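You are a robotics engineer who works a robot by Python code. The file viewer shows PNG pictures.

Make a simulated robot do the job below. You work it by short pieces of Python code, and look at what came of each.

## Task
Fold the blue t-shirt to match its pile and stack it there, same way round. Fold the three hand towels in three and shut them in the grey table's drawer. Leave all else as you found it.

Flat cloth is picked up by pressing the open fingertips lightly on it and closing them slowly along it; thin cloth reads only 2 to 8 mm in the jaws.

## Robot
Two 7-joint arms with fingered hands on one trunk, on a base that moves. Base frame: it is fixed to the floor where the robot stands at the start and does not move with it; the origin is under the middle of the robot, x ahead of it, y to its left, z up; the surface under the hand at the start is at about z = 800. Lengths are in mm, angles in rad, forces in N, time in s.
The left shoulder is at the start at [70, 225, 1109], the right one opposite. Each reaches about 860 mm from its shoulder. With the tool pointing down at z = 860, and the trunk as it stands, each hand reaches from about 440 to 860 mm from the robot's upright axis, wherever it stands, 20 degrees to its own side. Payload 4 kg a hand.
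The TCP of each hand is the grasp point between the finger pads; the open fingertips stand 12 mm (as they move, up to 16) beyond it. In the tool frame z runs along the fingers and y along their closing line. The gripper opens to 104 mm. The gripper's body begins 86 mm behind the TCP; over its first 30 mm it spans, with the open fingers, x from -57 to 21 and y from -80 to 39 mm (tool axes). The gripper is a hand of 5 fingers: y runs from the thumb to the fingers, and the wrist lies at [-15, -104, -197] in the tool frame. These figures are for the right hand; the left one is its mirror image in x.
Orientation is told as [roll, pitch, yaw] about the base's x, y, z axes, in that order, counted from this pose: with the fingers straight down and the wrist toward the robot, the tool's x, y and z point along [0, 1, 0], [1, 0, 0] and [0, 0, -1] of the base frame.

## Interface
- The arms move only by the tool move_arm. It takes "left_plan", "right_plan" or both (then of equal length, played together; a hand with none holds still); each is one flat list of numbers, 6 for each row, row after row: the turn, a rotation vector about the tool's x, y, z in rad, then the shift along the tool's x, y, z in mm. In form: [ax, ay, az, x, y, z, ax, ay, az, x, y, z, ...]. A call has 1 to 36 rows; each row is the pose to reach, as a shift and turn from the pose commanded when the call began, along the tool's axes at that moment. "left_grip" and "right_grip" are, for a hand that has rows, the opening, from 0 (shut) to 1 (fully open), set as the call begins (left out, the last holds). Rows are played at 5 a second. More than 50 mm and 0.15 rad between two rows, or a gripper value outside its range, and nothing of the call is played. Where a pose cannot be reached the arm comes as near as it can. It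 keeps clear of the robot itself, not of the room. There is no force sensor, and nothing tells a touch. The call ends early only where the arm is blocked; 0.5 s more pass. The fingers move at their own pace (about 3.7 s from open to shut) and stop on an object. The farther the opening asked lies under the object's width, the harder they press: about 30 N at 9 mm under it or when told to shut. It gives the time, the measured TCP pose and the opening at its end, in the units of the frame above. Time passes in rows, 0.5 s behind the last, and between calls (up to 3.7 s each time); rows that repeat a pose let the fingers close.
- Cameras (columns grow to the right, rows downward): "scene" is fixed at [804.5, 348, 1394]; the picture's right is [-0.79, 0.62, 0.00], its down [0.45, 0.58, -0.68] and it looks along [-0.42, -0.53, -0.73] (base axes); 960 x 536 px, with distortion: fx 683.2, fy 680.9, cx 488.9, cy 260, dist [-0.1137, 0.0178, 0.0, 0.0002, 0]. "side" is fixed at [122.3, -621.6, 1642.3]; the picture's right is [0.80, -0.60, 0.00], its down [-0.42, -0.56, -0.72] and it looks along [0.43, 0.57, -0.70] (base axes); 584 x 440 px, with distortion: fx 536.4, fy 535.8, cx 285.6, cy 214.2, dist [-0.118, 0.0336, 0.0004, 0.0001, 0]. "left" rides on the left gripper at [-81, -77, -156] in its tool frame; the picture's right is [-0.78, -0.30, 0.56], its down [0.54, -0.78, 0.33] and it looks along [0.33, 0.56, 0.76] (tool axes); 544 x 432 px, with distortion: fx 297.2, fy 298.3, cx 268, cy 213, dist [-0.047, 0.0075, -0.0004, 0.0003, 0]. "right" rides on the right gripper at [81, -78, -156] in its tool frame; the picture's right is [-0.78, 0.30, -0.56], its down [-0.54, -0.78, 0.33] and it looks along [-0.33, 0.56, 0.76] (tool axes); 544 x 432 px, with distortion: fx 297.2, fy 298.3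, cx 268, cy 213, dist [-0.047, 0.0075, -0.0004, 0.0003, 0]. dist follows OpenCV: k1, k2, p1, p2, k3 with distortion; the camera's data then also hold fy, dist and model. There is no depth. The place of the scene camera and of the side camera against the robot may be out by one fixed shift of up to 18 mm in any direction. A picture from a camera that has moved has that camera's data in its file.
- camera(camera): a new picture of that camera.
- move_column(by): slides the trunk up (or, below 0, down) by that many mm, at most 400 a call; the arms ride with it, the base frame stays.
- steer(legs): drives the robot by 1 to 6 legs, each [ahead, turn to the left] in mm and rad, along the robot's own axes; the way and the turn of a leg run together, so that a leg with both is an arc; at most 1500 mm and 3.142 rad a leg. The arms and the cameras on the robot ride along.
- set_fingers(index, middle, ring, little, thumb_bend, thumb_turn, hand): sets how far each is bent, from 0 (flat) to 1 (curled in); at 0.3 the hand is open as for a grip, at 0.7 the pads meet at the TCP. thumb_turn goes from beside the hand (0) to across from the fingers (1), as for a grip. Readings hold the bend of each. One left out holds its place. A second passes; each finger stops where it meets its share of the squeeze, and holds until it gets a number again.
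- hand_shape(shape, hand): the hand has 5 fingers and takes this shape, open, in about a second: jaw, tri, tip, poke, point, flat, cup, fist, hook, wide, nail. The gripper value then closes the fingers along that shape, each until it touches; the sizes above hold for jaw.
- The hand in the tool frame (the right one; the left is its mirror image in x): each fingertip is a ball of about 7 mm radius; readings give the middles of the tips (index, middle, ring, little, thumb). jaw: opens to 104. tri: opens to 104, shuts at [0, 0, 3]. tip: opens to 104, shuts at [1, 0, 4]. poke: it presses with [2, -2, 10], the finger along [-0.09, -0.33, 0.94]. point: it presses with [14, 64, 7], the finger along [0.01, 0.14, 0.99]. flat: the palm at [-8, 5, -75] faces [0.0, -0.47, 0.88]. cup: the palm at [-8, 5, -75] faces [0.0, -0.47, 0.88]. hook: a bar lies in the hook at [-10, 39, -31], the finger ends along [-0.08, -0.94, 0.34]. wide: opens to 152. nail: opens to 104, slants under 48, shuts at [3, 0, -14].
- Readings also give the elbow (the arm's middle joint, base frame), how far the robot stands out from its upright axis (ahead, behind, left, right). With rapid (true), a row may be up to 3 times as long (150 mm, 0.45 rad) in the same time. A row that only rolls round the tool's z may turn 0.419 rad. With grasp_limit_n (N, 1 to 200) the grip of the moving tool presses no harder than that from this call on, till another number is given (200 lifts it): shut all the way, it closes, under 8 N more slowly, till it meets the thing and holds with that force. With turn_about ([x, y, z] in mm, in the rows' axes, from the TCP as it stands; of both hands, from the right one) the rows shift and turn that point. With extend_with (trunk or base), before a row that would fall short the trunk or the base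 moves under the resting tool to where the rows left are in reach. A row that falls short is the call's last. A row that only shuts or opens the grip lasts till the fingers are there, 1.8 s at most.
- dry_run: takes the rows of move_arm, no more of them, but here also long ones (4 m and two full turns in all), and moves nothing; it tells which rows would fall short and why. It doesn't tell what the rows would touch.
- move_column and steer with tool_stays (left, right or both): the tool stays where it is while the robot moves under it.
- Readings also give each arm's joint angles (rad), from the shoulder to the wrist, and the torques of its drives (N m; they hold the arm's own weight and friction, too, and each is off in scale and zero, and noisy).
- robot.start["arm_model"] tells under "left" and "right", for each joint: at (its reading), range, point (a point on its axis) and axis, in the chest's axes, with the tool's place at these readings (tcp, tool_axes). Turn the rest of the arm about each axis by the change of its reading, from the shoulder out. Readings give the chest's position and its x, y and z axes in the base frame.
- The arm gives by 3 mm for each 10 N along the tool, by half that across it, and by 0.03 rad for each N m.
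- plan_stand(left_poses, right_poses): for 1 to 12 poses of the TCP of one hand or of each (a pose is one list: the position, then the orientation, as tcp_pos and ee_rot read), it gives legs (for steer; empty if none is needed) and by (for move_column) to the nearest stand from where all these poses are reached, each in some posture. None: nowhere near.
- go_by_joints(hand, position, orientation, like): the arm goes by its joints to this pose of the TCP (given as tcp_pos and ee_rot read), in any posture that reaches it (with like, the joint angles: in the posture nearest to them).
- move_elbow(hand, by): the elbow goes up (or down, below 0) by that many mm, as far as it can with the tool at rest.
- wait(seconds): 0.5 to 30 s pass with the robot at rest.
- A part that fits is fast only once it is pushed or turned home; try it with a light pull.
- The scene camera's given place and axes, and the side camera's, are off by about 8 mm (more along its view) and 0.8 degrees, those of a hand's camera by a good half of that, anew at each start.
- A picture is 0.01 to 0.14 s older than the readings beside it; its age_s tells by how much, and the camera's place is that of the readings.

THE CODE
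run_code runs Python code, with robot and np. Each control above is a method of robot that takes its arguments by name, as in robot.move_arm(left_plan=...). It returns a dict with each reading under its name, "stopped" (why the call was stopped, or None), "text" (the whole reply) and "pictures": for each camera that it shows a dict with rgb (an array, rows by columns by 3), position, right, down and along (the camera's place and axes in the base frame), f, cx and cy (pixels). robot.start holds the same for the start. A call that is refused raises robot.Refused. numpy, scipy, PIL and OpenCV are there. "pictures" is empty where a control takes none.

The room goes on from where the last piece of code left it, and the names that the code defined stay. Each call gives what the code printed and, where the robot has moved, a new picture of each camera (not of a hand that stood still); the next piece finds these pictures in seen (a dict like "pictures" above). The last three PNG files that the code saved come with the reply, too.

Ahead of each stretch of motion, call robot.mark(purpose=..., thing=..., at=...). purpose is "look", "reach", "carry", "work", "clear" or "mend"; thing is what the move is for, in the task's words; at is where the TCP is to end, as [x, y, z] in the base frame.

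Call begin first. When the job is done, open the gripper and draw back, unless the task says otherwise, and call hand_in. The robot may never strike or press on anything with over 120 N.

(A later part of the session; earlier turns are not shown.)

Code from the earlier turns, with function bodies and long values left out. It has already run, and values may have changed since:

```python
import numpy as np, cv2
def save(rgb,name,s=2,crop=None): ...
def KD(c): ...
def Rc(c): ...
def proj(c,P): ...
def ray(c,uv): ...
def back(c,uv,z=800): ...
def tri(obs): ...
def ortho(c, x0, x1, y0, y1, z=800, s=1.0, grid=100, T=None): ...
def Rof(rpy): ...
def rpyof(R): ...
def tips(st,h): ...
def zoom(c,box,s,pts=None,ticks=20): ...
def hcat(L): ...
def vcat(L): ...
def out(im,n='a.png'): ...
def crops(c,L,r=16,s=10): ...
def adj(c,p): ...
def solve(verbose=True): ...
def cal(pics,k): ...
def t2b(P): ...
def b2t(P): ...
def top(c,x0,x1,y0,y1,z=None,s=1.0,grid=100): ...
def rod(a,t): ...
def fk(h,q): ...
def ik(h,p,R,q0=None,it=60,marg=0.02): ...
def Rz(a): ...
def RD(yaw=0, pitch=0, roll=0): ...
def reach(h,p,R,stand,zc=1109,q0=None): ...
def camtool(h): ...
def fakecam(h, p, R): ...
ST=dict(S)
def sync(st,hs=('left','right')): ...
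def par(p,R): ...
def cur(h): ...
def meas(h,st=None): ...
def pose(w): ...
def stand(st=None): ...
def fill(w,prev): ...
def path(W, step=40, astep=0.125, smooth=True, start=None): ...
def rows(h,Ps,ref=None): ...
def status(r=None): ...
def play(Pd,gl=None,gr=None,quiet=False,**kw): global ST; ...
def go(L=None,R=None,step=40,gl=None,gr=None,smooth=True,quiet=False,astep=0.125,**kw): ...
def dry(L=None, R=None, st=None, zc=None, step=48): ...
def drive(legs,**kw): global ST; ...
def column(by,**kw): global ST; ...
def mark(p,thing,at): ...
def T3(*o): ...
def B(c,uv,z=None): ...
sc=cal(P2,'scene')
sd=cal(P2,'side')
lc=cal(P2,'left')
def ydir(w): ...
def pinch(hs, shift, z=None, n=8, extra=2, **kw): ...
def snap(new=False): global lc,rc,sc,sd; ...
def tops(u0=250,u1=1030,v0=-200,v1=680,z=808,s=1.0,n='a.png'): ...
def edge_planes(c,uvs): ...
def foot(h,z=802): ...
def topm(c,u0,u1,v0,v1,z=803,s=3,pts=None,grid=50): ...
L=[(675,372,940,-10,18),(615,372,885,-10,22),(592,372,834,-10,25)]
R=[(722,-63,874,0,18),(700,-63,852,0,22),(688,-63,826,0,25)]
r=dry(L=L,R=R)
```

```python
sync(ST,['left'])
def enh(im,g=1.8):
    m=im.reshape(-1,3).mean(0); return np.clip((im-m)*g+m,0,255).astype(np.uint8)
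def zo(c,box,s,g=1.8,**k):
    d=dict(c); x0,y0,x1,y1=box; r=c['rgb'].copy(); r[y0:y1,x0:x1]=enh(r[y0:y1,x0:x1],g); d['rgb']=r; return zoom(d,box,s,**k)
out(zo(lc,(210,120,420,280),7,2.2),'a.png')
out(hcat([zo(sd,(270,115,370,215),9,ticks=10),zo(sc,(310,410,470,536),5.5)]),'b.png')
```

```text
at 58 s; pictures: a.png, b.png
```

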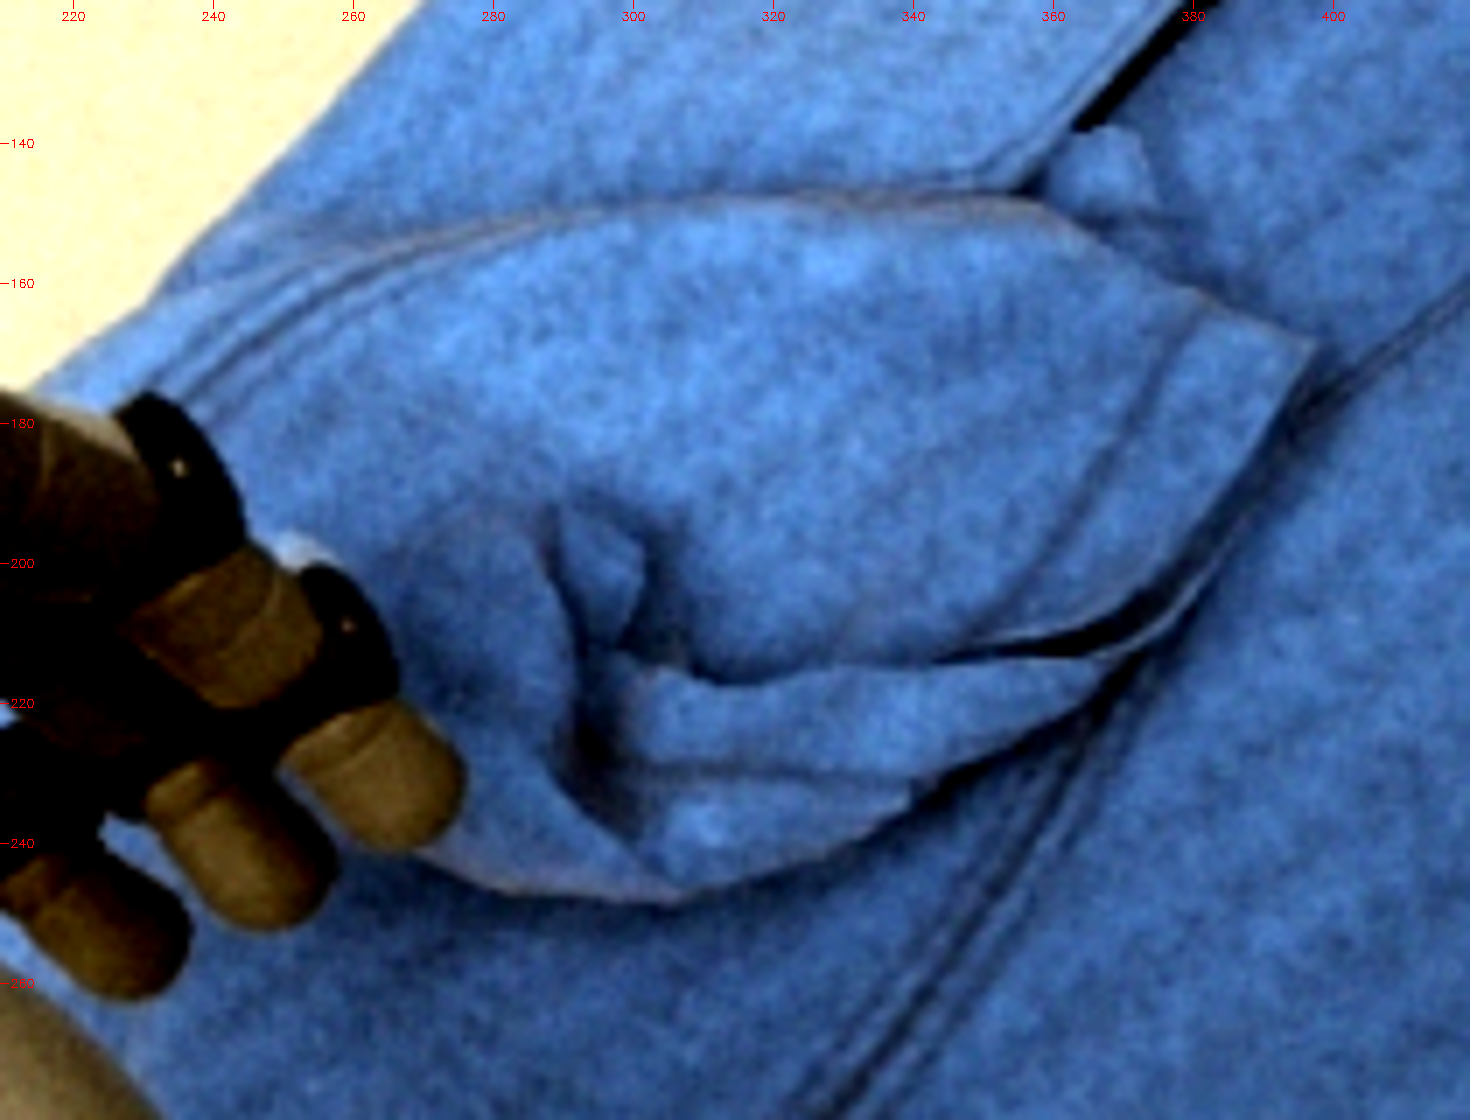

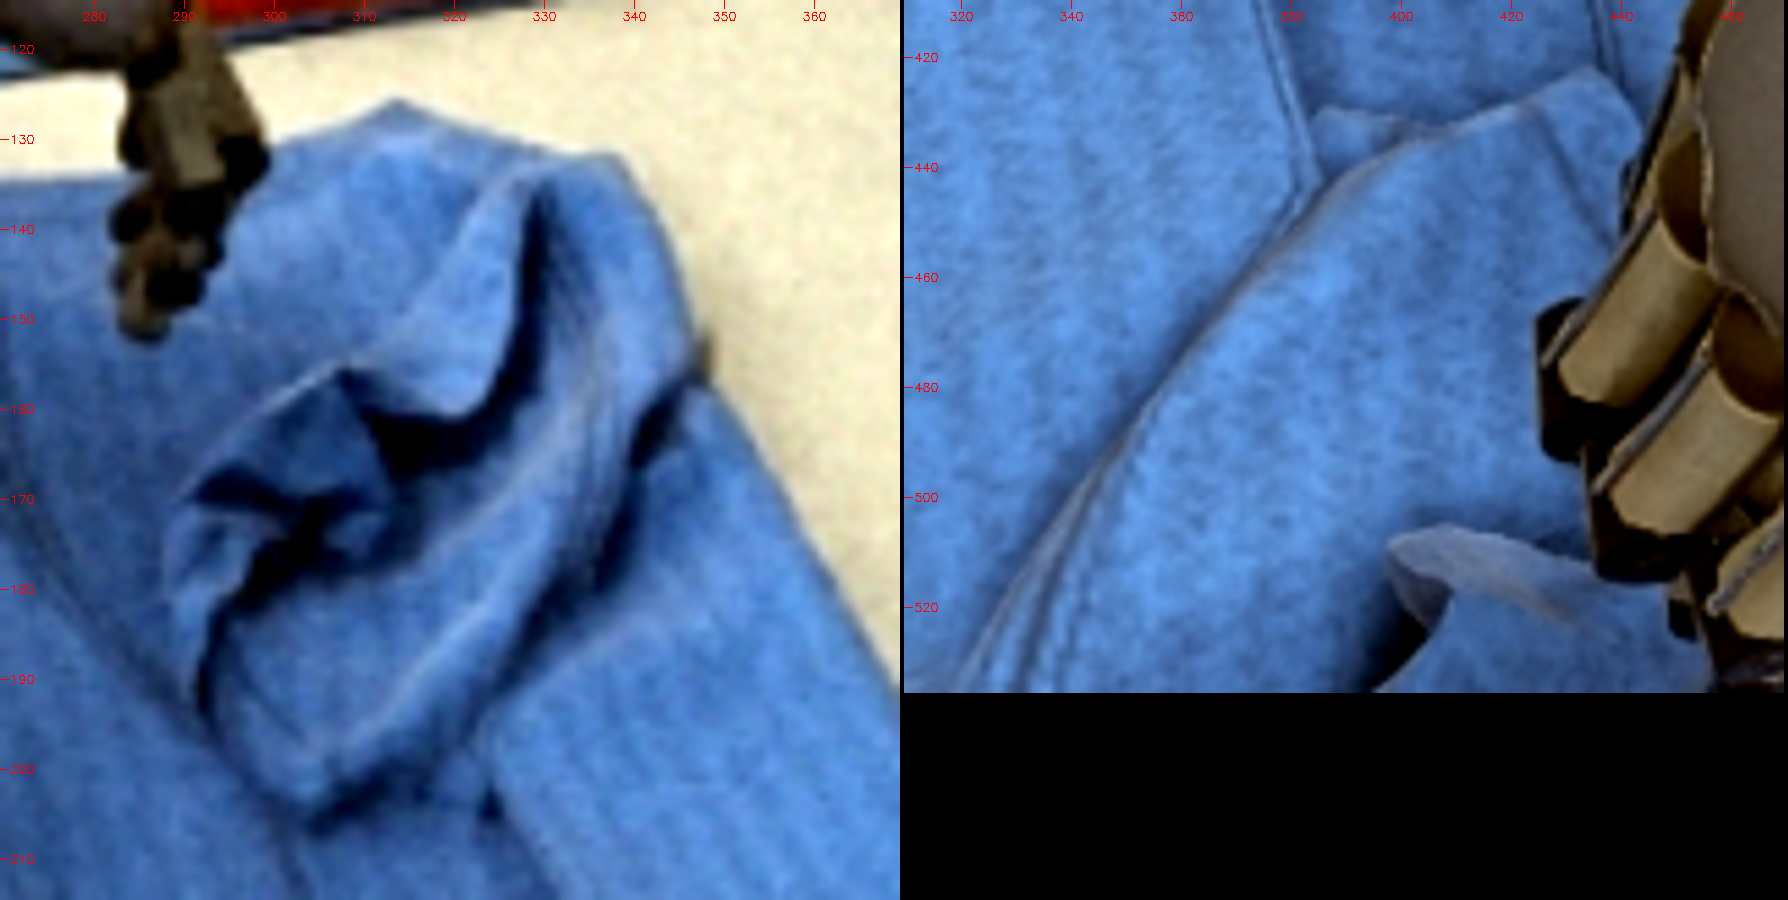

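```python
print('tip');T3((sc,(398,508.5)),(lc,(302,200)));T3((sc,(398,508.5)),(sd,(313,173)));T3((sd,(313,173)),(lc,(302,200)))
print('low cuff corner');T3((sc,(434,422)),(lc,(397,169)),(sd,(303,203)))
print('ridge');T3((sd,(308,155.5)),(lc,(270,240)));T3((sd,(288,172)),(lc,(306,248)));T3((sd,(321,161)),(lc,(252,197)));T3((sc,(409,517)),(lc,(288,193)))
out(hcat([enh(top(lc,480,780,280,580,z=822,s=3,grid=50),1.5),enh(top(sd,480,780,280,580,z=822,s=3,grid=50),1.5)]))
```

```text
tip
[631.2 383.  812.7] [3.7 3.7]
[633.  385.8 826.3] [0.1 0.1]
[629.2 386.2 821. ] [5.9 5.9]
low cuff corner
[585.9 306.  814.1] [0.4 1.2 1.3]
ridge
[626.1 437.8 825.9] [14.3 14.3]
[578.6 406.  825.1] [0.2 0.2]
[663.9 423.  826.7] [0.3 0.3]
[628.4 392.6 830.2] [5.1 5.1]
at 58 s; pictures: a.png
```

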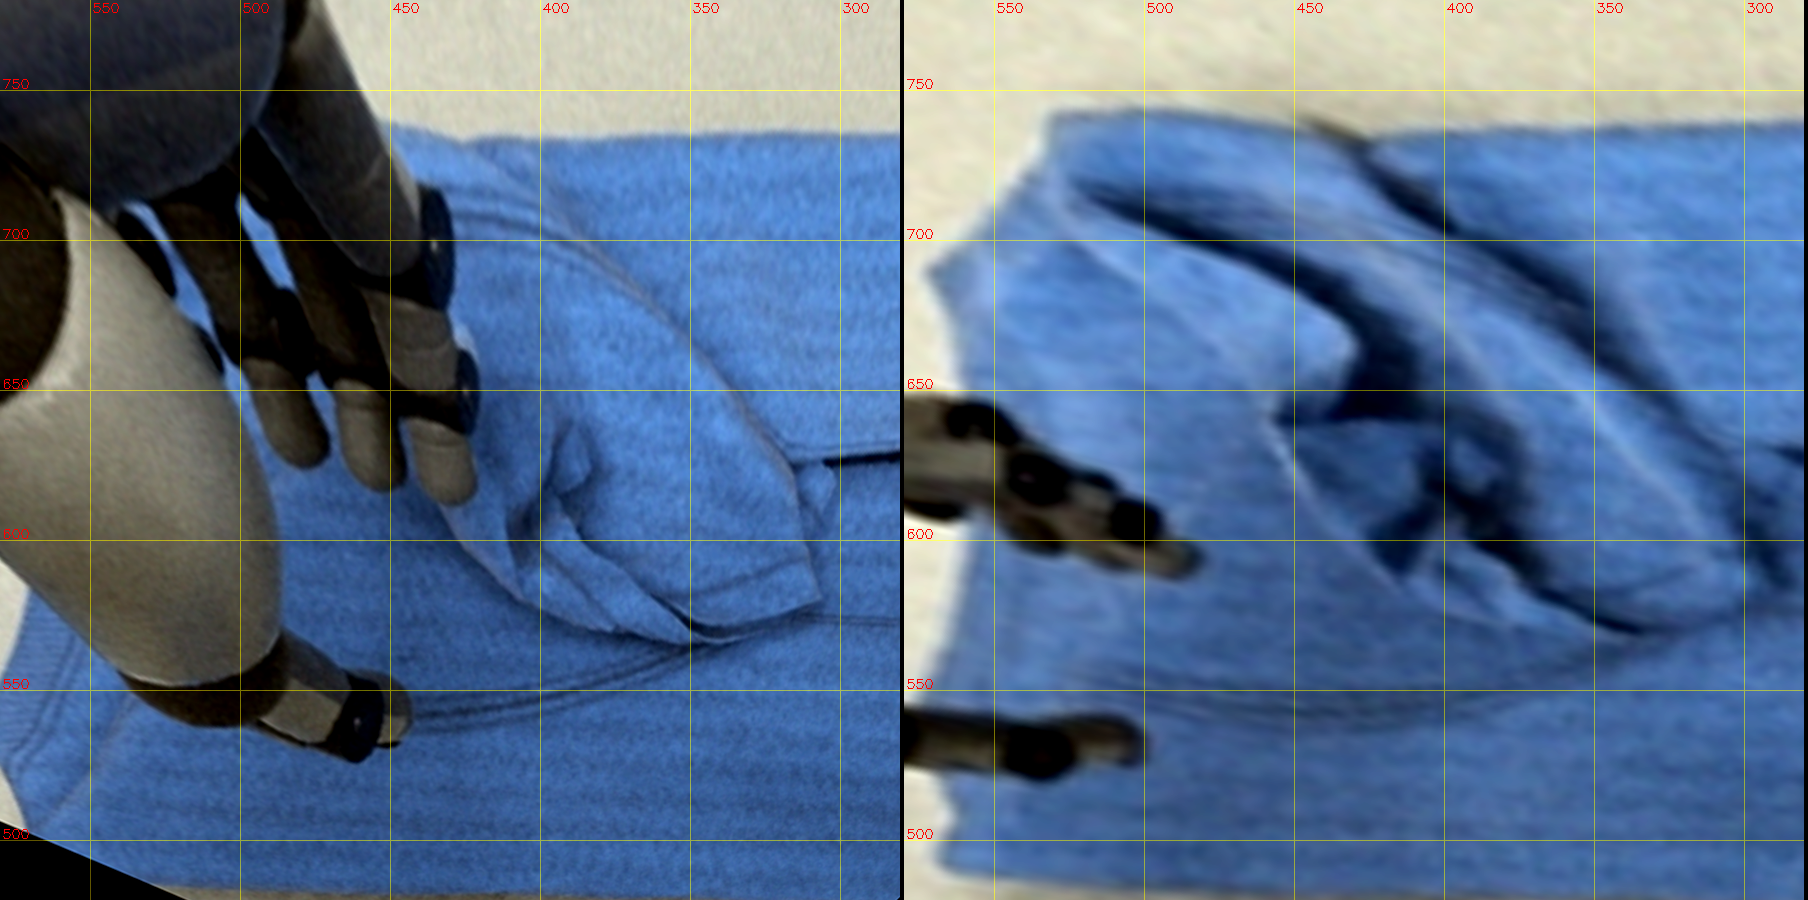

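```python
L=[(610,398,860,-36,0,0),(622,393,827,-40,0,0)]
r=dry(L=L+[(590,412,880,-40),(532,436,836,-45)])
if 'short' not in r['text']:
    mark('mend','blue t-shirt',L[-1])
    go(L=L,step=[28,12],quiet=True)
    pinch(['left'],0,n=6,extra=1,quiet=True)
    go(L=[(612,398,858),(585,414,880,-42)],step=20)
```

```text
every row is in reach
left fingertips at the last pose, as now bent (base frame): [[663.0, 171.0, 832.0], [679.0, 178.0, 831.0], [693.0, 184.0, 834.0], [708.0, 188.0, 847.0], [647.0, 226.0, 832.0]]
left [584.2 413.1 879.9 -42.1   0.3  -0.1] gap 0.0 q [-0.2   0.84 -0.12  2.26  0.9  -1.13 -0.16] elbow [ 253.  654. 1028.]
right [600.7 -62.8 859.5  -0.1  -0.1   0. ] gap 31.7 q [-0.1   0.79 -0.37  2.28  0.27 -1.28  0.73] elbow [ 256. -269. 1012.]
stand [201.4 187.7  -1.3] chest z 1250.2 stopped None t 63.9
at 64 s; pictures: scene, left, side
```

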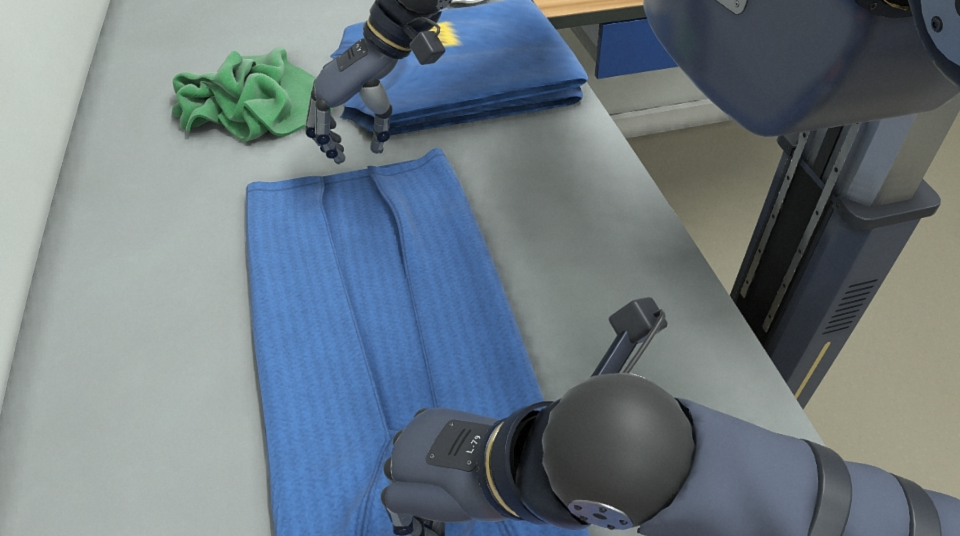

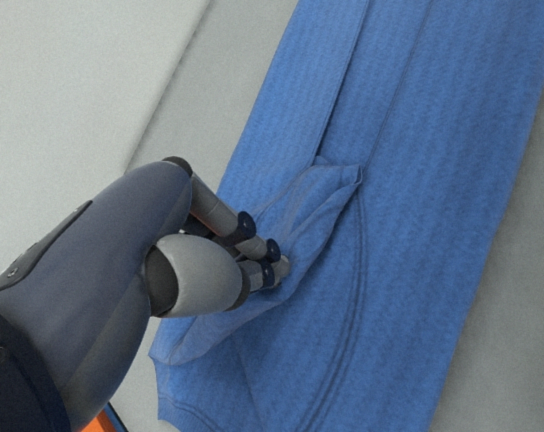

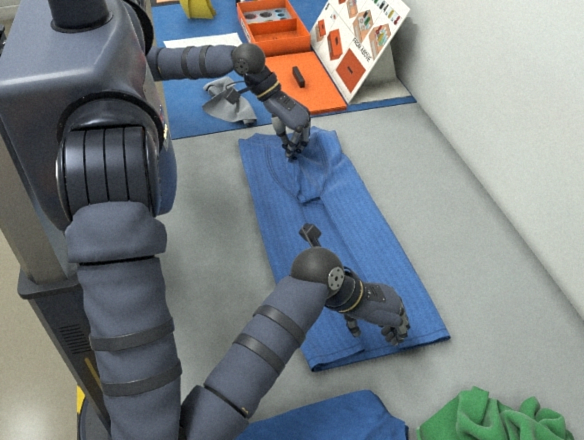

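```python
go(L=[(562,428,862,-45),(552,434,836,-45)],step=16)
snap(True)
out(hcat([enh(top(lc,460,800,260,640,z=818,s=2.4,grid=50),1.5),enh(top(sd,460,800,260,640,z=818,s=2.4,grid=50),1.5)]))
```

```text
left [552.4 433.4 834.8 -45.    0.3  -0.1] gap 0.0 q [-0.4   0.86 -0.06  2.2   0.94 -0.96 -0.33] elbow [ 212.  660. 1043.]
right [600.8 -62.7 859.6  -0.1  -0.1   0. ] gap 31.7 q [-0.1   0.79 -0.37  2.28  0.27 -1.28  0.73] elbow [ 256. -269. 1011.]
stand [201.5 187.8  -1.3] chest z 1249.8 stopped None t 66.2
at 66 s; pictures: scene, left, side, a.png
```

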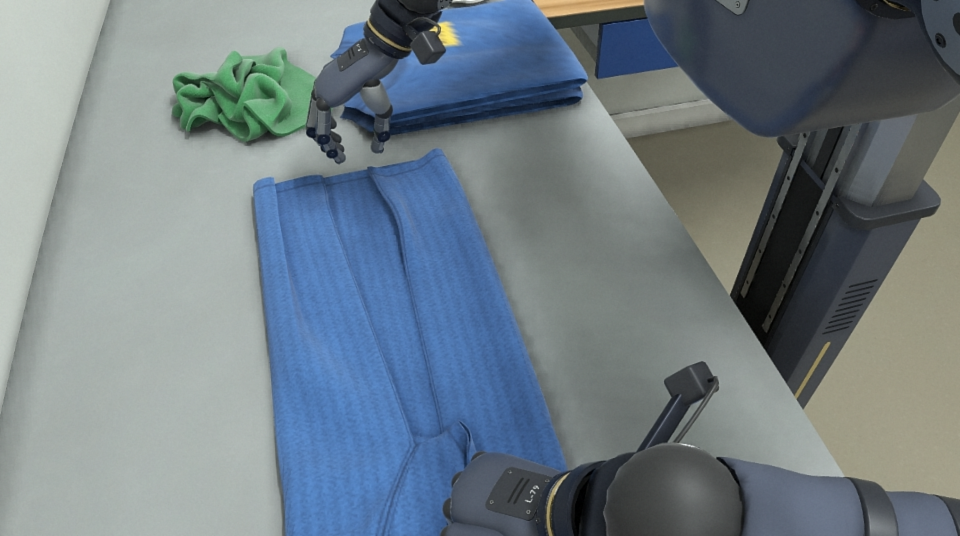

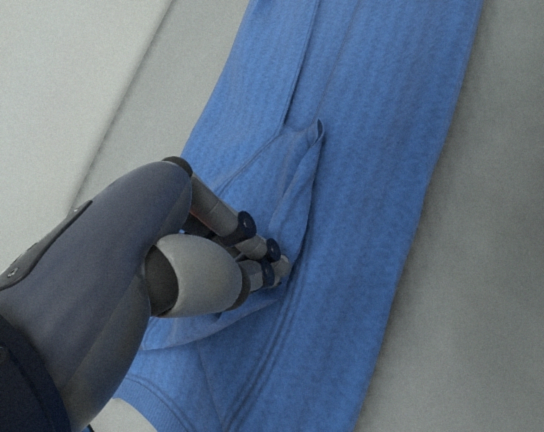

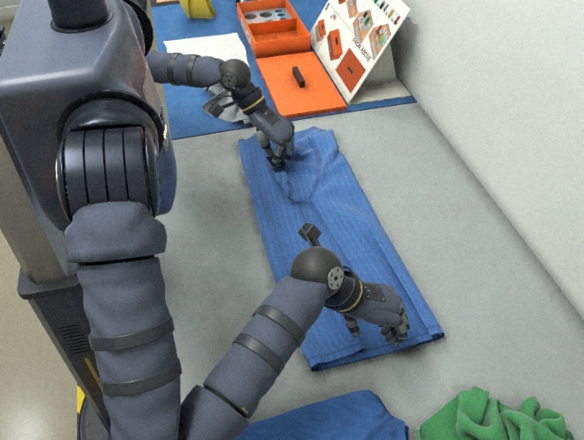

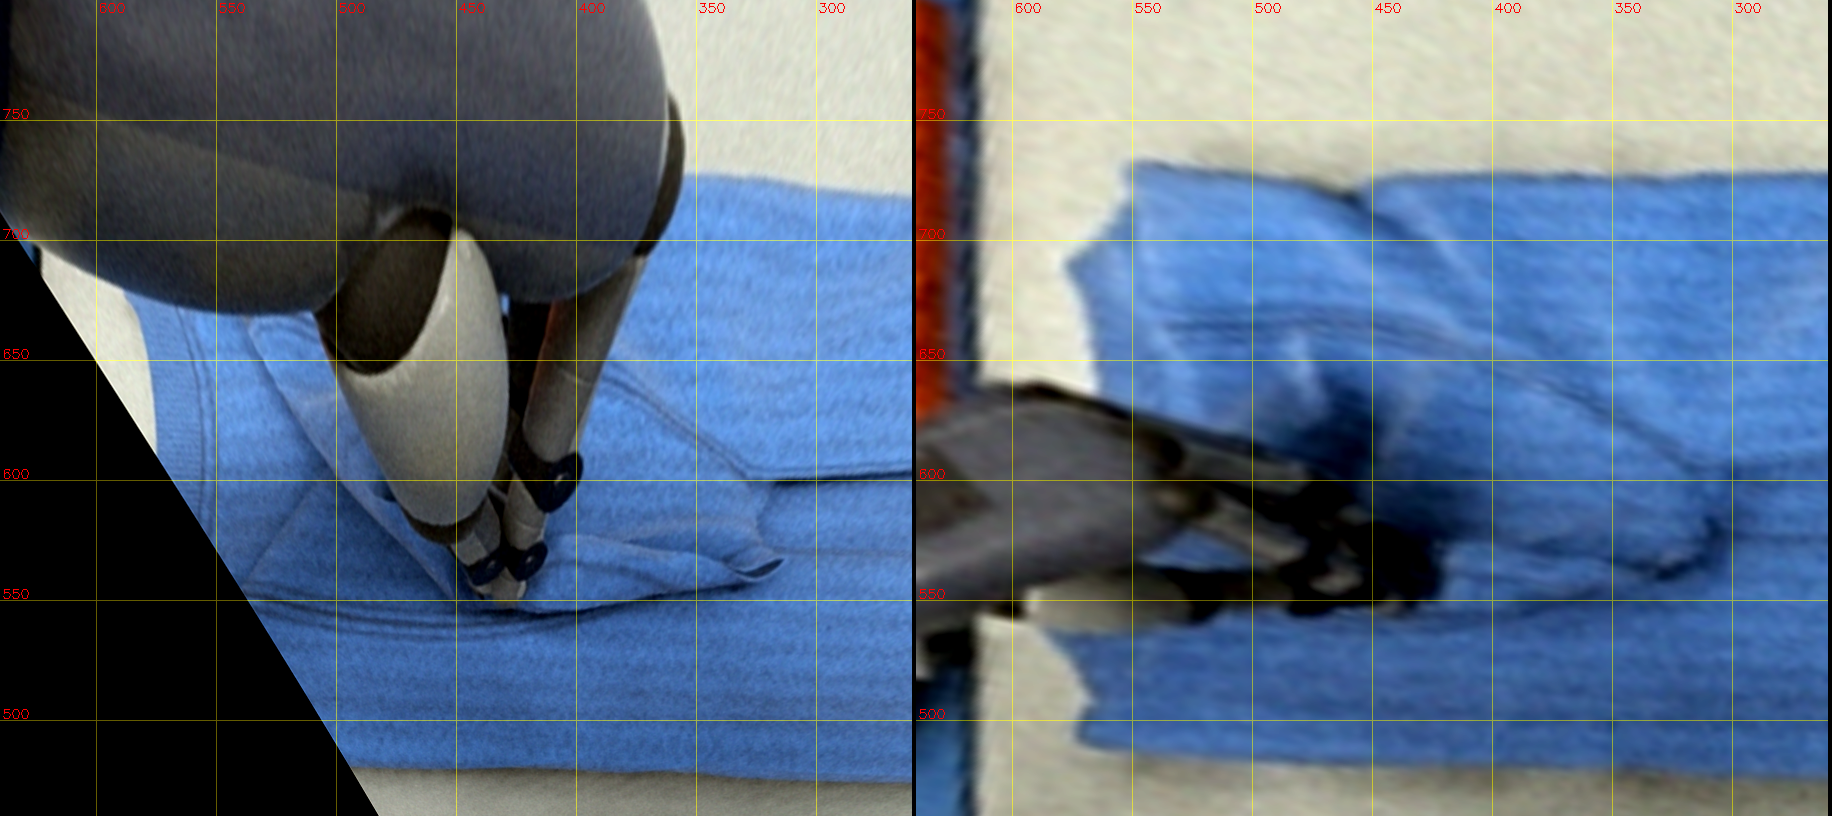

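```python
status(); snap(True)
tops(400,850,-150,680,z=812,s=1.15)
print('far',B(sc,[(253,186),(262,280),(272,380),(284,500)],810),B(sd,[(331,131),(340,152),(365,195),(405,268),(444,334)],810))
out(hcat([zoom(sc,(230,140,470,330),3.5),zoom(sd,(360,270,460,360),8)]),'b.png')
```

```text
left [552.4 433.4 834.8 -45.    0.3  -0.1] gap 0.0 q [-0.4   0.86 -0.06  2.2   0.94 -0.96 -0.33] elbow [ 212.  660. 1043.]
right [600.8 -62.7 859.6  -0.1  -0.1   0. ] gap 31.7 q [-0.1   0.79 -0.37  2.28  0.27 -1.28  0.73] elbow [ 256. -269. 1011.]
stand [201.5 187.8  -1.3] chest z 1249.8 stopped None t 66.2
far [[741.1 -89.9 810. ]
 [735.7  78.5 810. ]
 [731.9 216.4 810. ]
 [729.7 346.  810. ]] [[731.2 553.5 810. ]
 [725.8 463.8 810. ]
 [730.9 300.  810. ]
 [733.8  78.  810. ]
 [741.7 -83.2 810. ]]
at 66 s; pictures: a.png, b.png
```

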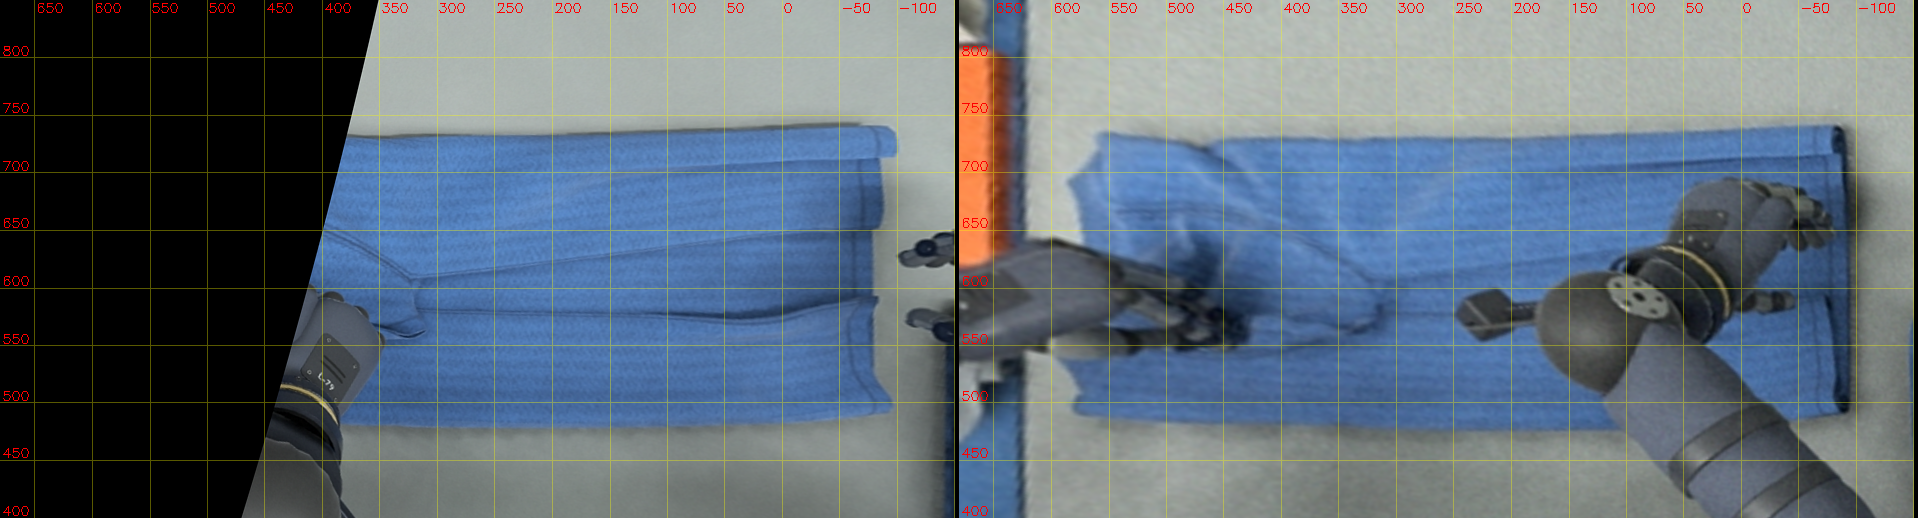

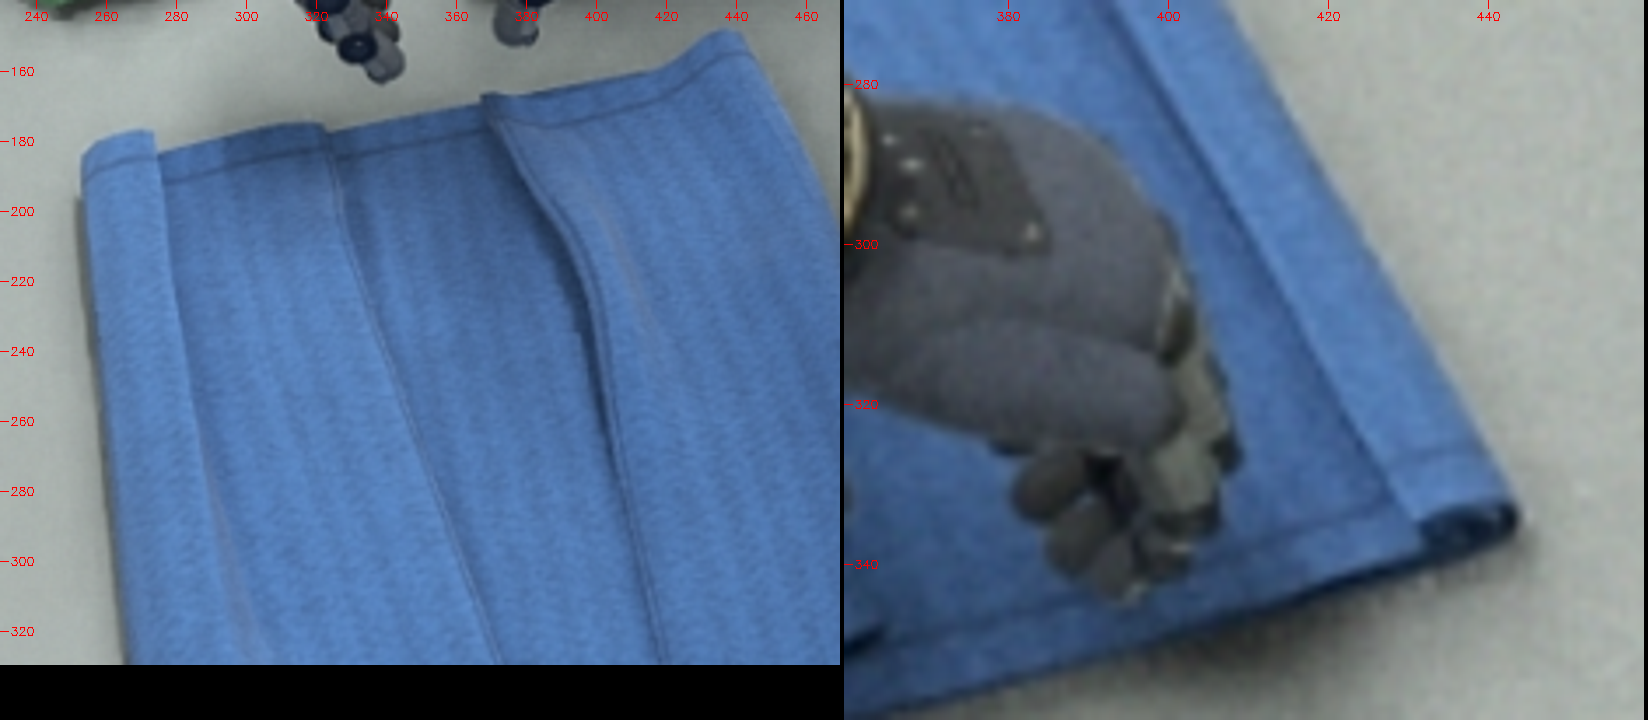

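```python
mark('mend','blue t-shirt',(604,432,836))
go(L=[(590,432,872,-42),(660,430,912,-38),(725,428,925,-35)],step=22)
snap(True); tops(400,850,-150,680,z=810,s=1.15)
```

```text
left [724.9 427.4 924.7 -35.5   0.4  -0.2] gap 0.0 q [ 0.34  0.72 -0.28  1.89  0.93 -1.3  -0.14] elbow [ 380.  620. 1019.]
right [600.4 -62.5 859.6  -0.1  -0.1   0. ] gap 31.7 q [-0.1   0.79 -0.37  2.28  0.26 -1.28  0.73] elbow [ 256. -269. 1011.]
stand [201.4 187.7  -1.3] chest z 1250.1 stopped None t 68.5
at 70 s; pictures: scene, left, side, a.png
```

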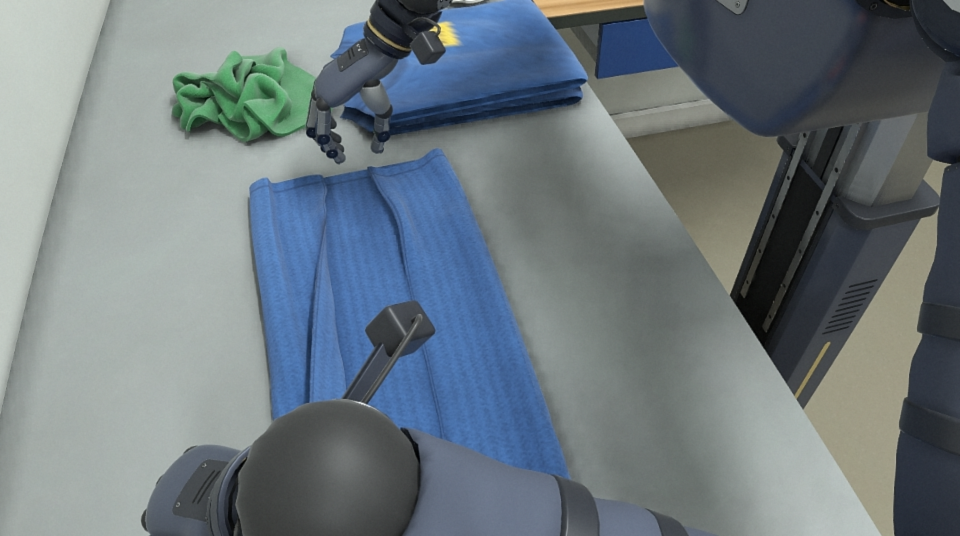

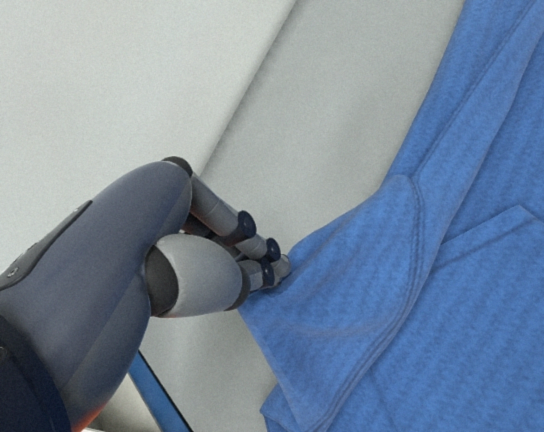

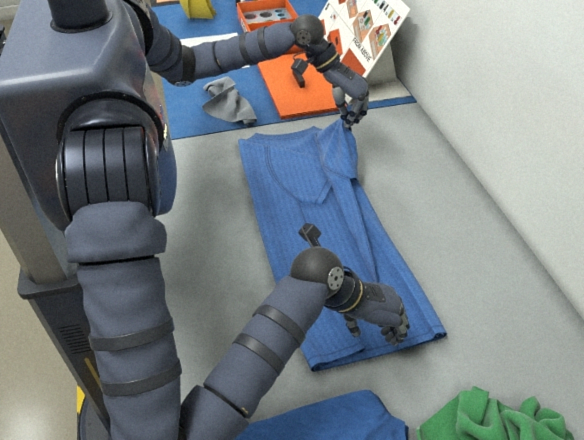

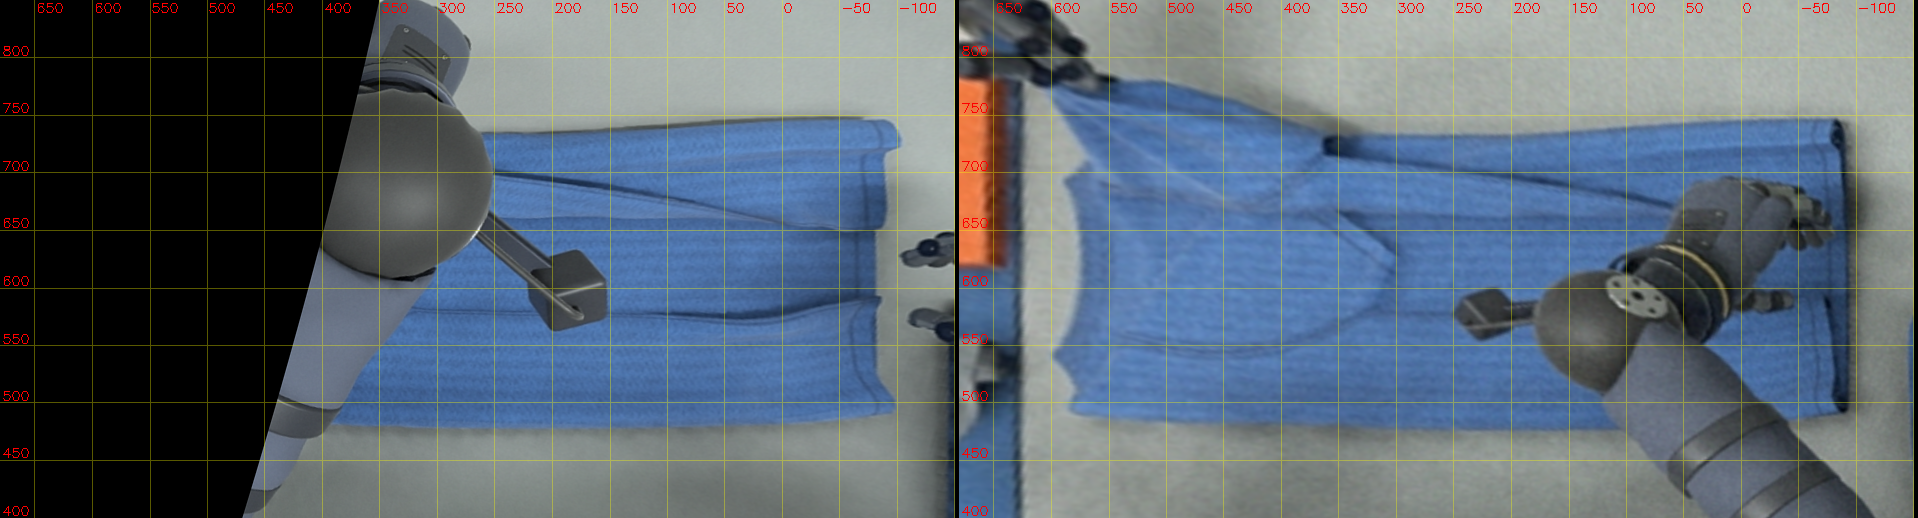

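```python
mark('mend','blue t-shirt',(678,-66,812))
go(R=[(665,-66,835,0,0,0),(678,-66,818),(678,-66,812.5)],step=[25,12,4])
pinch(['right'],17,z=812.5,n=5,extra=2,quiet=True)
go(L=[(742,428,945,-33),(762,428,962,-30)],R=[(712,-66,850),(758,-66,878)],step=20)
snap(True); tops(400,850,-150,680,z=806,s=1.15)
```

```text
left [724.6 427.8 924.8 -35.5  -0.   -0.3] gap 0.0 q [ 0.35  0.72 -0.28  1.89  0.93 -1.31 -0.14] elbow [ 381.  621. 1019.]
right [679.4 -65.8 814.9   0.1   0.2  -0.1] gap 31.5 q [ 0.1   0.66 -0.45  1.95  0.28 -1.16  0.62] elbow [ 306. -236.  987.]
stand [201.4 187.7  -1.3] chest z 1250.2 stopped None t 71.6
left [762.1 427.5 961.6 -30.1   0.2   0.1] gap 0.0 q [ 0.5   0.67 -0.31  1.83  0.88 -1.39 -0.05] elbow [ 420.  607. 1029.]
right [758.7 -65.3 877.9  -0.1  -0.2   0. ] gap 0.0 q [ 0.4   0.58 -0.46  1.8   0.41 -1.3   0.51] elbow [ 387. -217.  999.]
stand [201.4 187.7  -1.3] chest z 1250.1 stopped None t 75.4
at 76 s; pictures: scene, right, left, side, a.png
```

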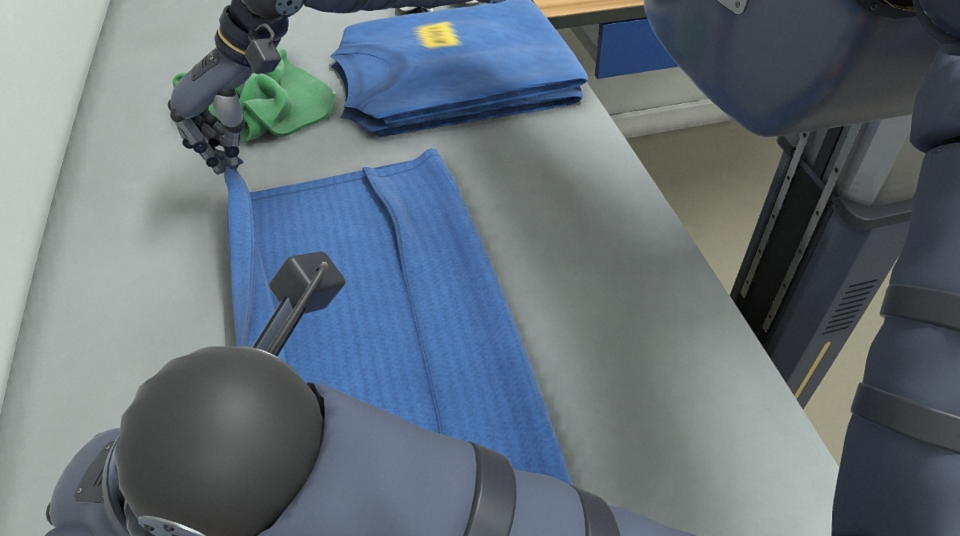

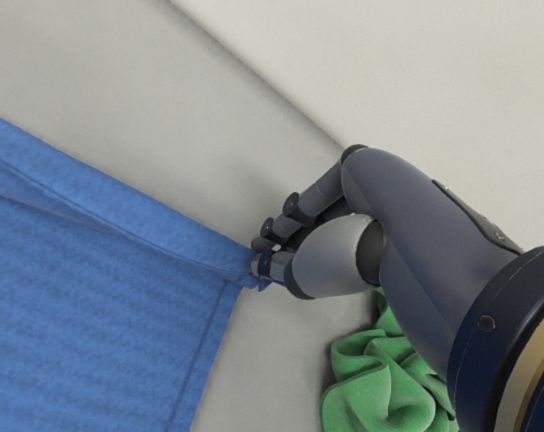

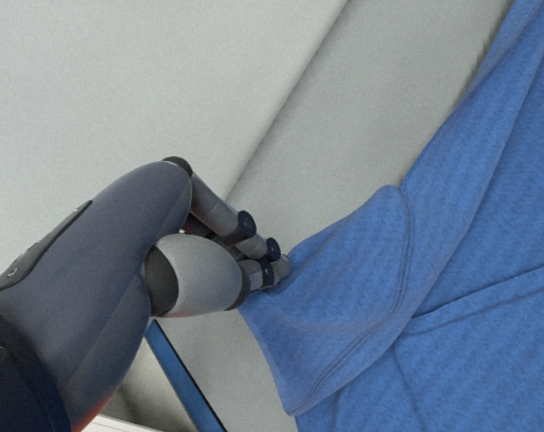

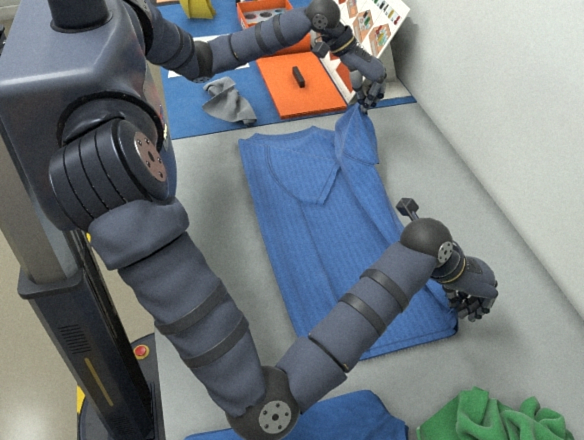

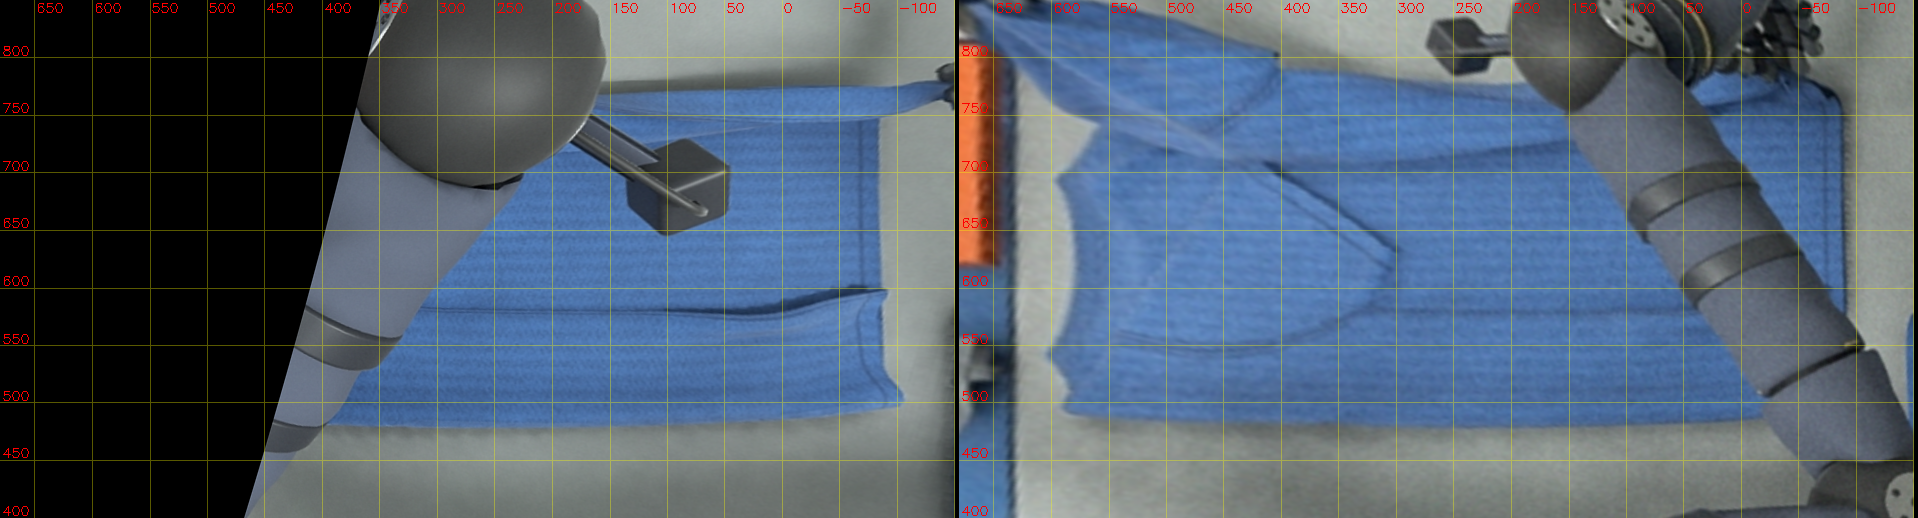

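```python
go(L=[(800,428,955,-28),(835,428,925,-26)],R=[(775,-66,868),(790,-66,850)],step=22,quiet=True)
mark('work','blue t-shirt',(612,430,834))
go(L=[(795,428,955,-28),(750,428,965,-30,3),(680,429,935,-35,6),(630,430,880,-40,8),(614,430,834,-42,8)],R=[(776,-66,862),(757,-66,870,0,5),(735,-66,862,0,10),(720,-66,845,0,14),(714,-66,825,0,16)],step=22)
snap(True); tops(400,850,-150,680,z=810,s=1.15)
```

```text
left [613.6 429.8 832.7 -42.1   8.   -0.2] gap 0.0 q [-0.26  0.78 -0.09  2.05  1.02 -0.88 -0.43] elbow [ 237.  640. 1016.]
right [714.9 -65.5 824.1   0.1  15.8  -0.2] gap 0.0 q [ 0.02  0.61 -0.41  1.92  0.03 -0.88  0.69] elbow [ 285. -224.  976.]
stand [201.4 187.6  -1.3] chest z 1250.4 stopped None t 81.0
at 82 s; pictures: scene, right, left, side, a.png
```

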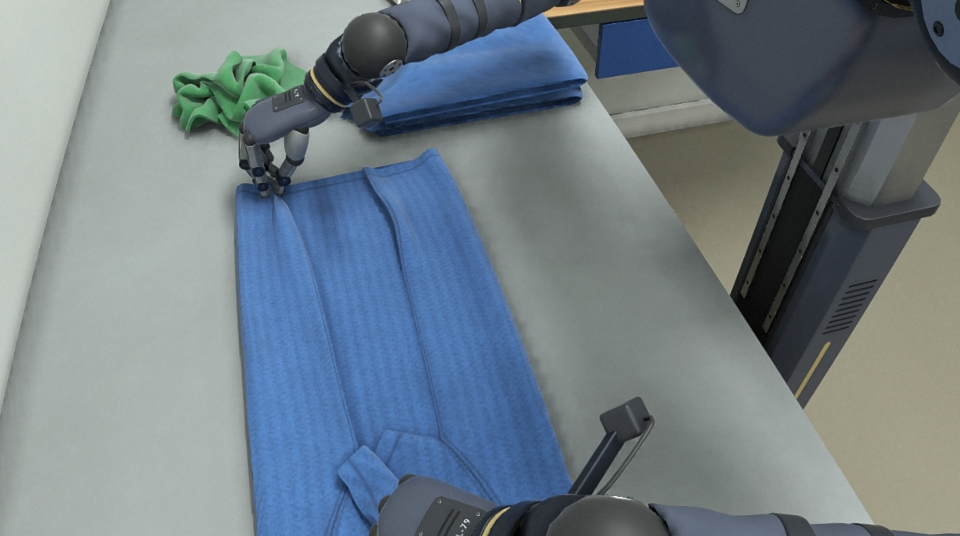

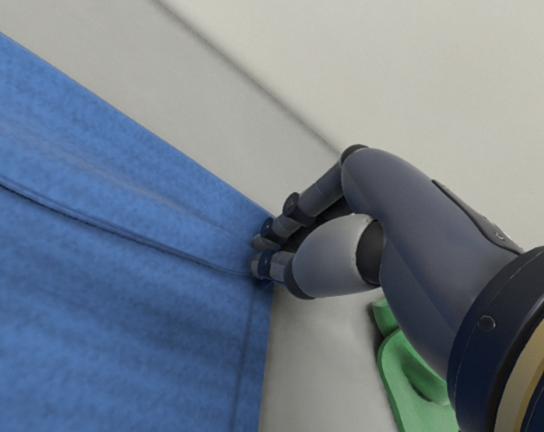

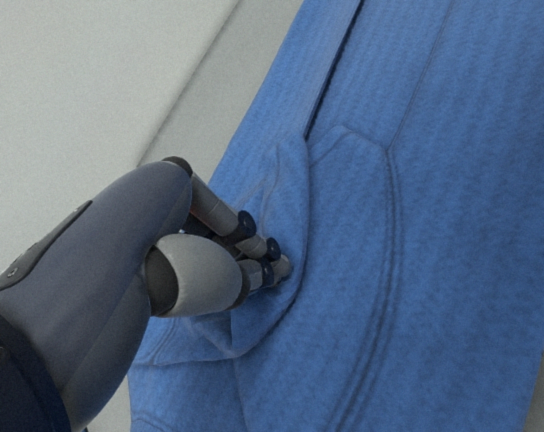

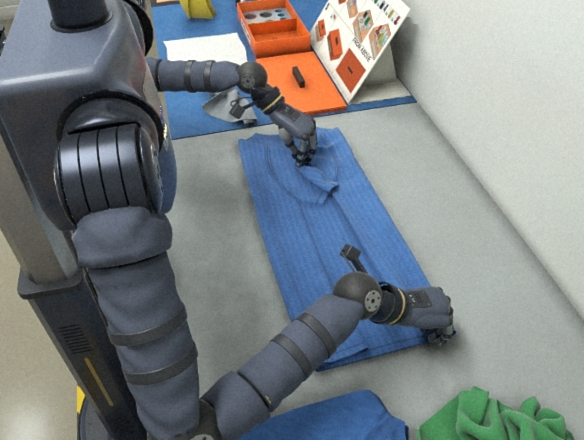

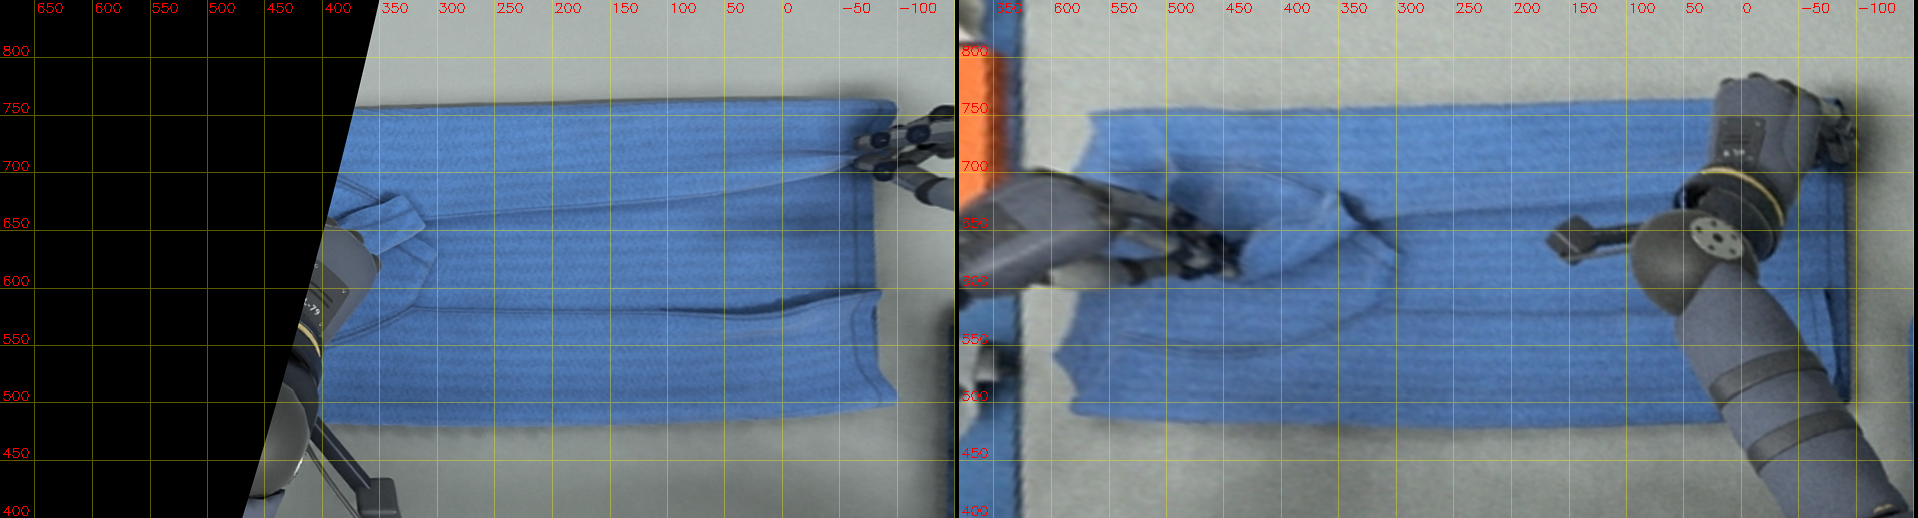

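```python
mark('clear','blue t-shirt',(640,440,890))
go(L=[(613,430,833,-42,6),(612,430,836,-40,2),(625,432,862,-30,0),(660,425,885,-15,-4)],R=[(710,-66,822,0,9),(686,-66,821,0,-4),(642,-66,822,0,-8),(625,-66,855,0,0)],step=[5,10,14,25],gl=0.35,gr=0.3)
snap(True); tops(400,850,-150,680,z=810,s=1.15)
out(hcat([enh(top(lc,480,780,280,580,z=815,s=3,grid=50),1.5),enh(top(sd,480,780,280,580,z=815,s=3,grid=50),1.5)]),'b.png')
```

```text
left [660.1 424.7 884.3 -15.4  -4.1  -0.3] gap 37.0 q [ 0.08  0.61 -0.19  2.12  0.55 -1.42  0.22] elbow [317. 594. 979.]
right [625.4 -65.3 855.1  -0.1  -0.3  -0.1] gap 31.4 q [-0.02  0.76 -0.39  2.2   0.3  -1.27  0.7 ] elbow [ 275. -262. 1006.]
stand [201.4 187.7  -1.2] chest z 1250.4 stopped None t 83.9
at 84 s; pictures: scene, right, left, side, a.png, b.png
```

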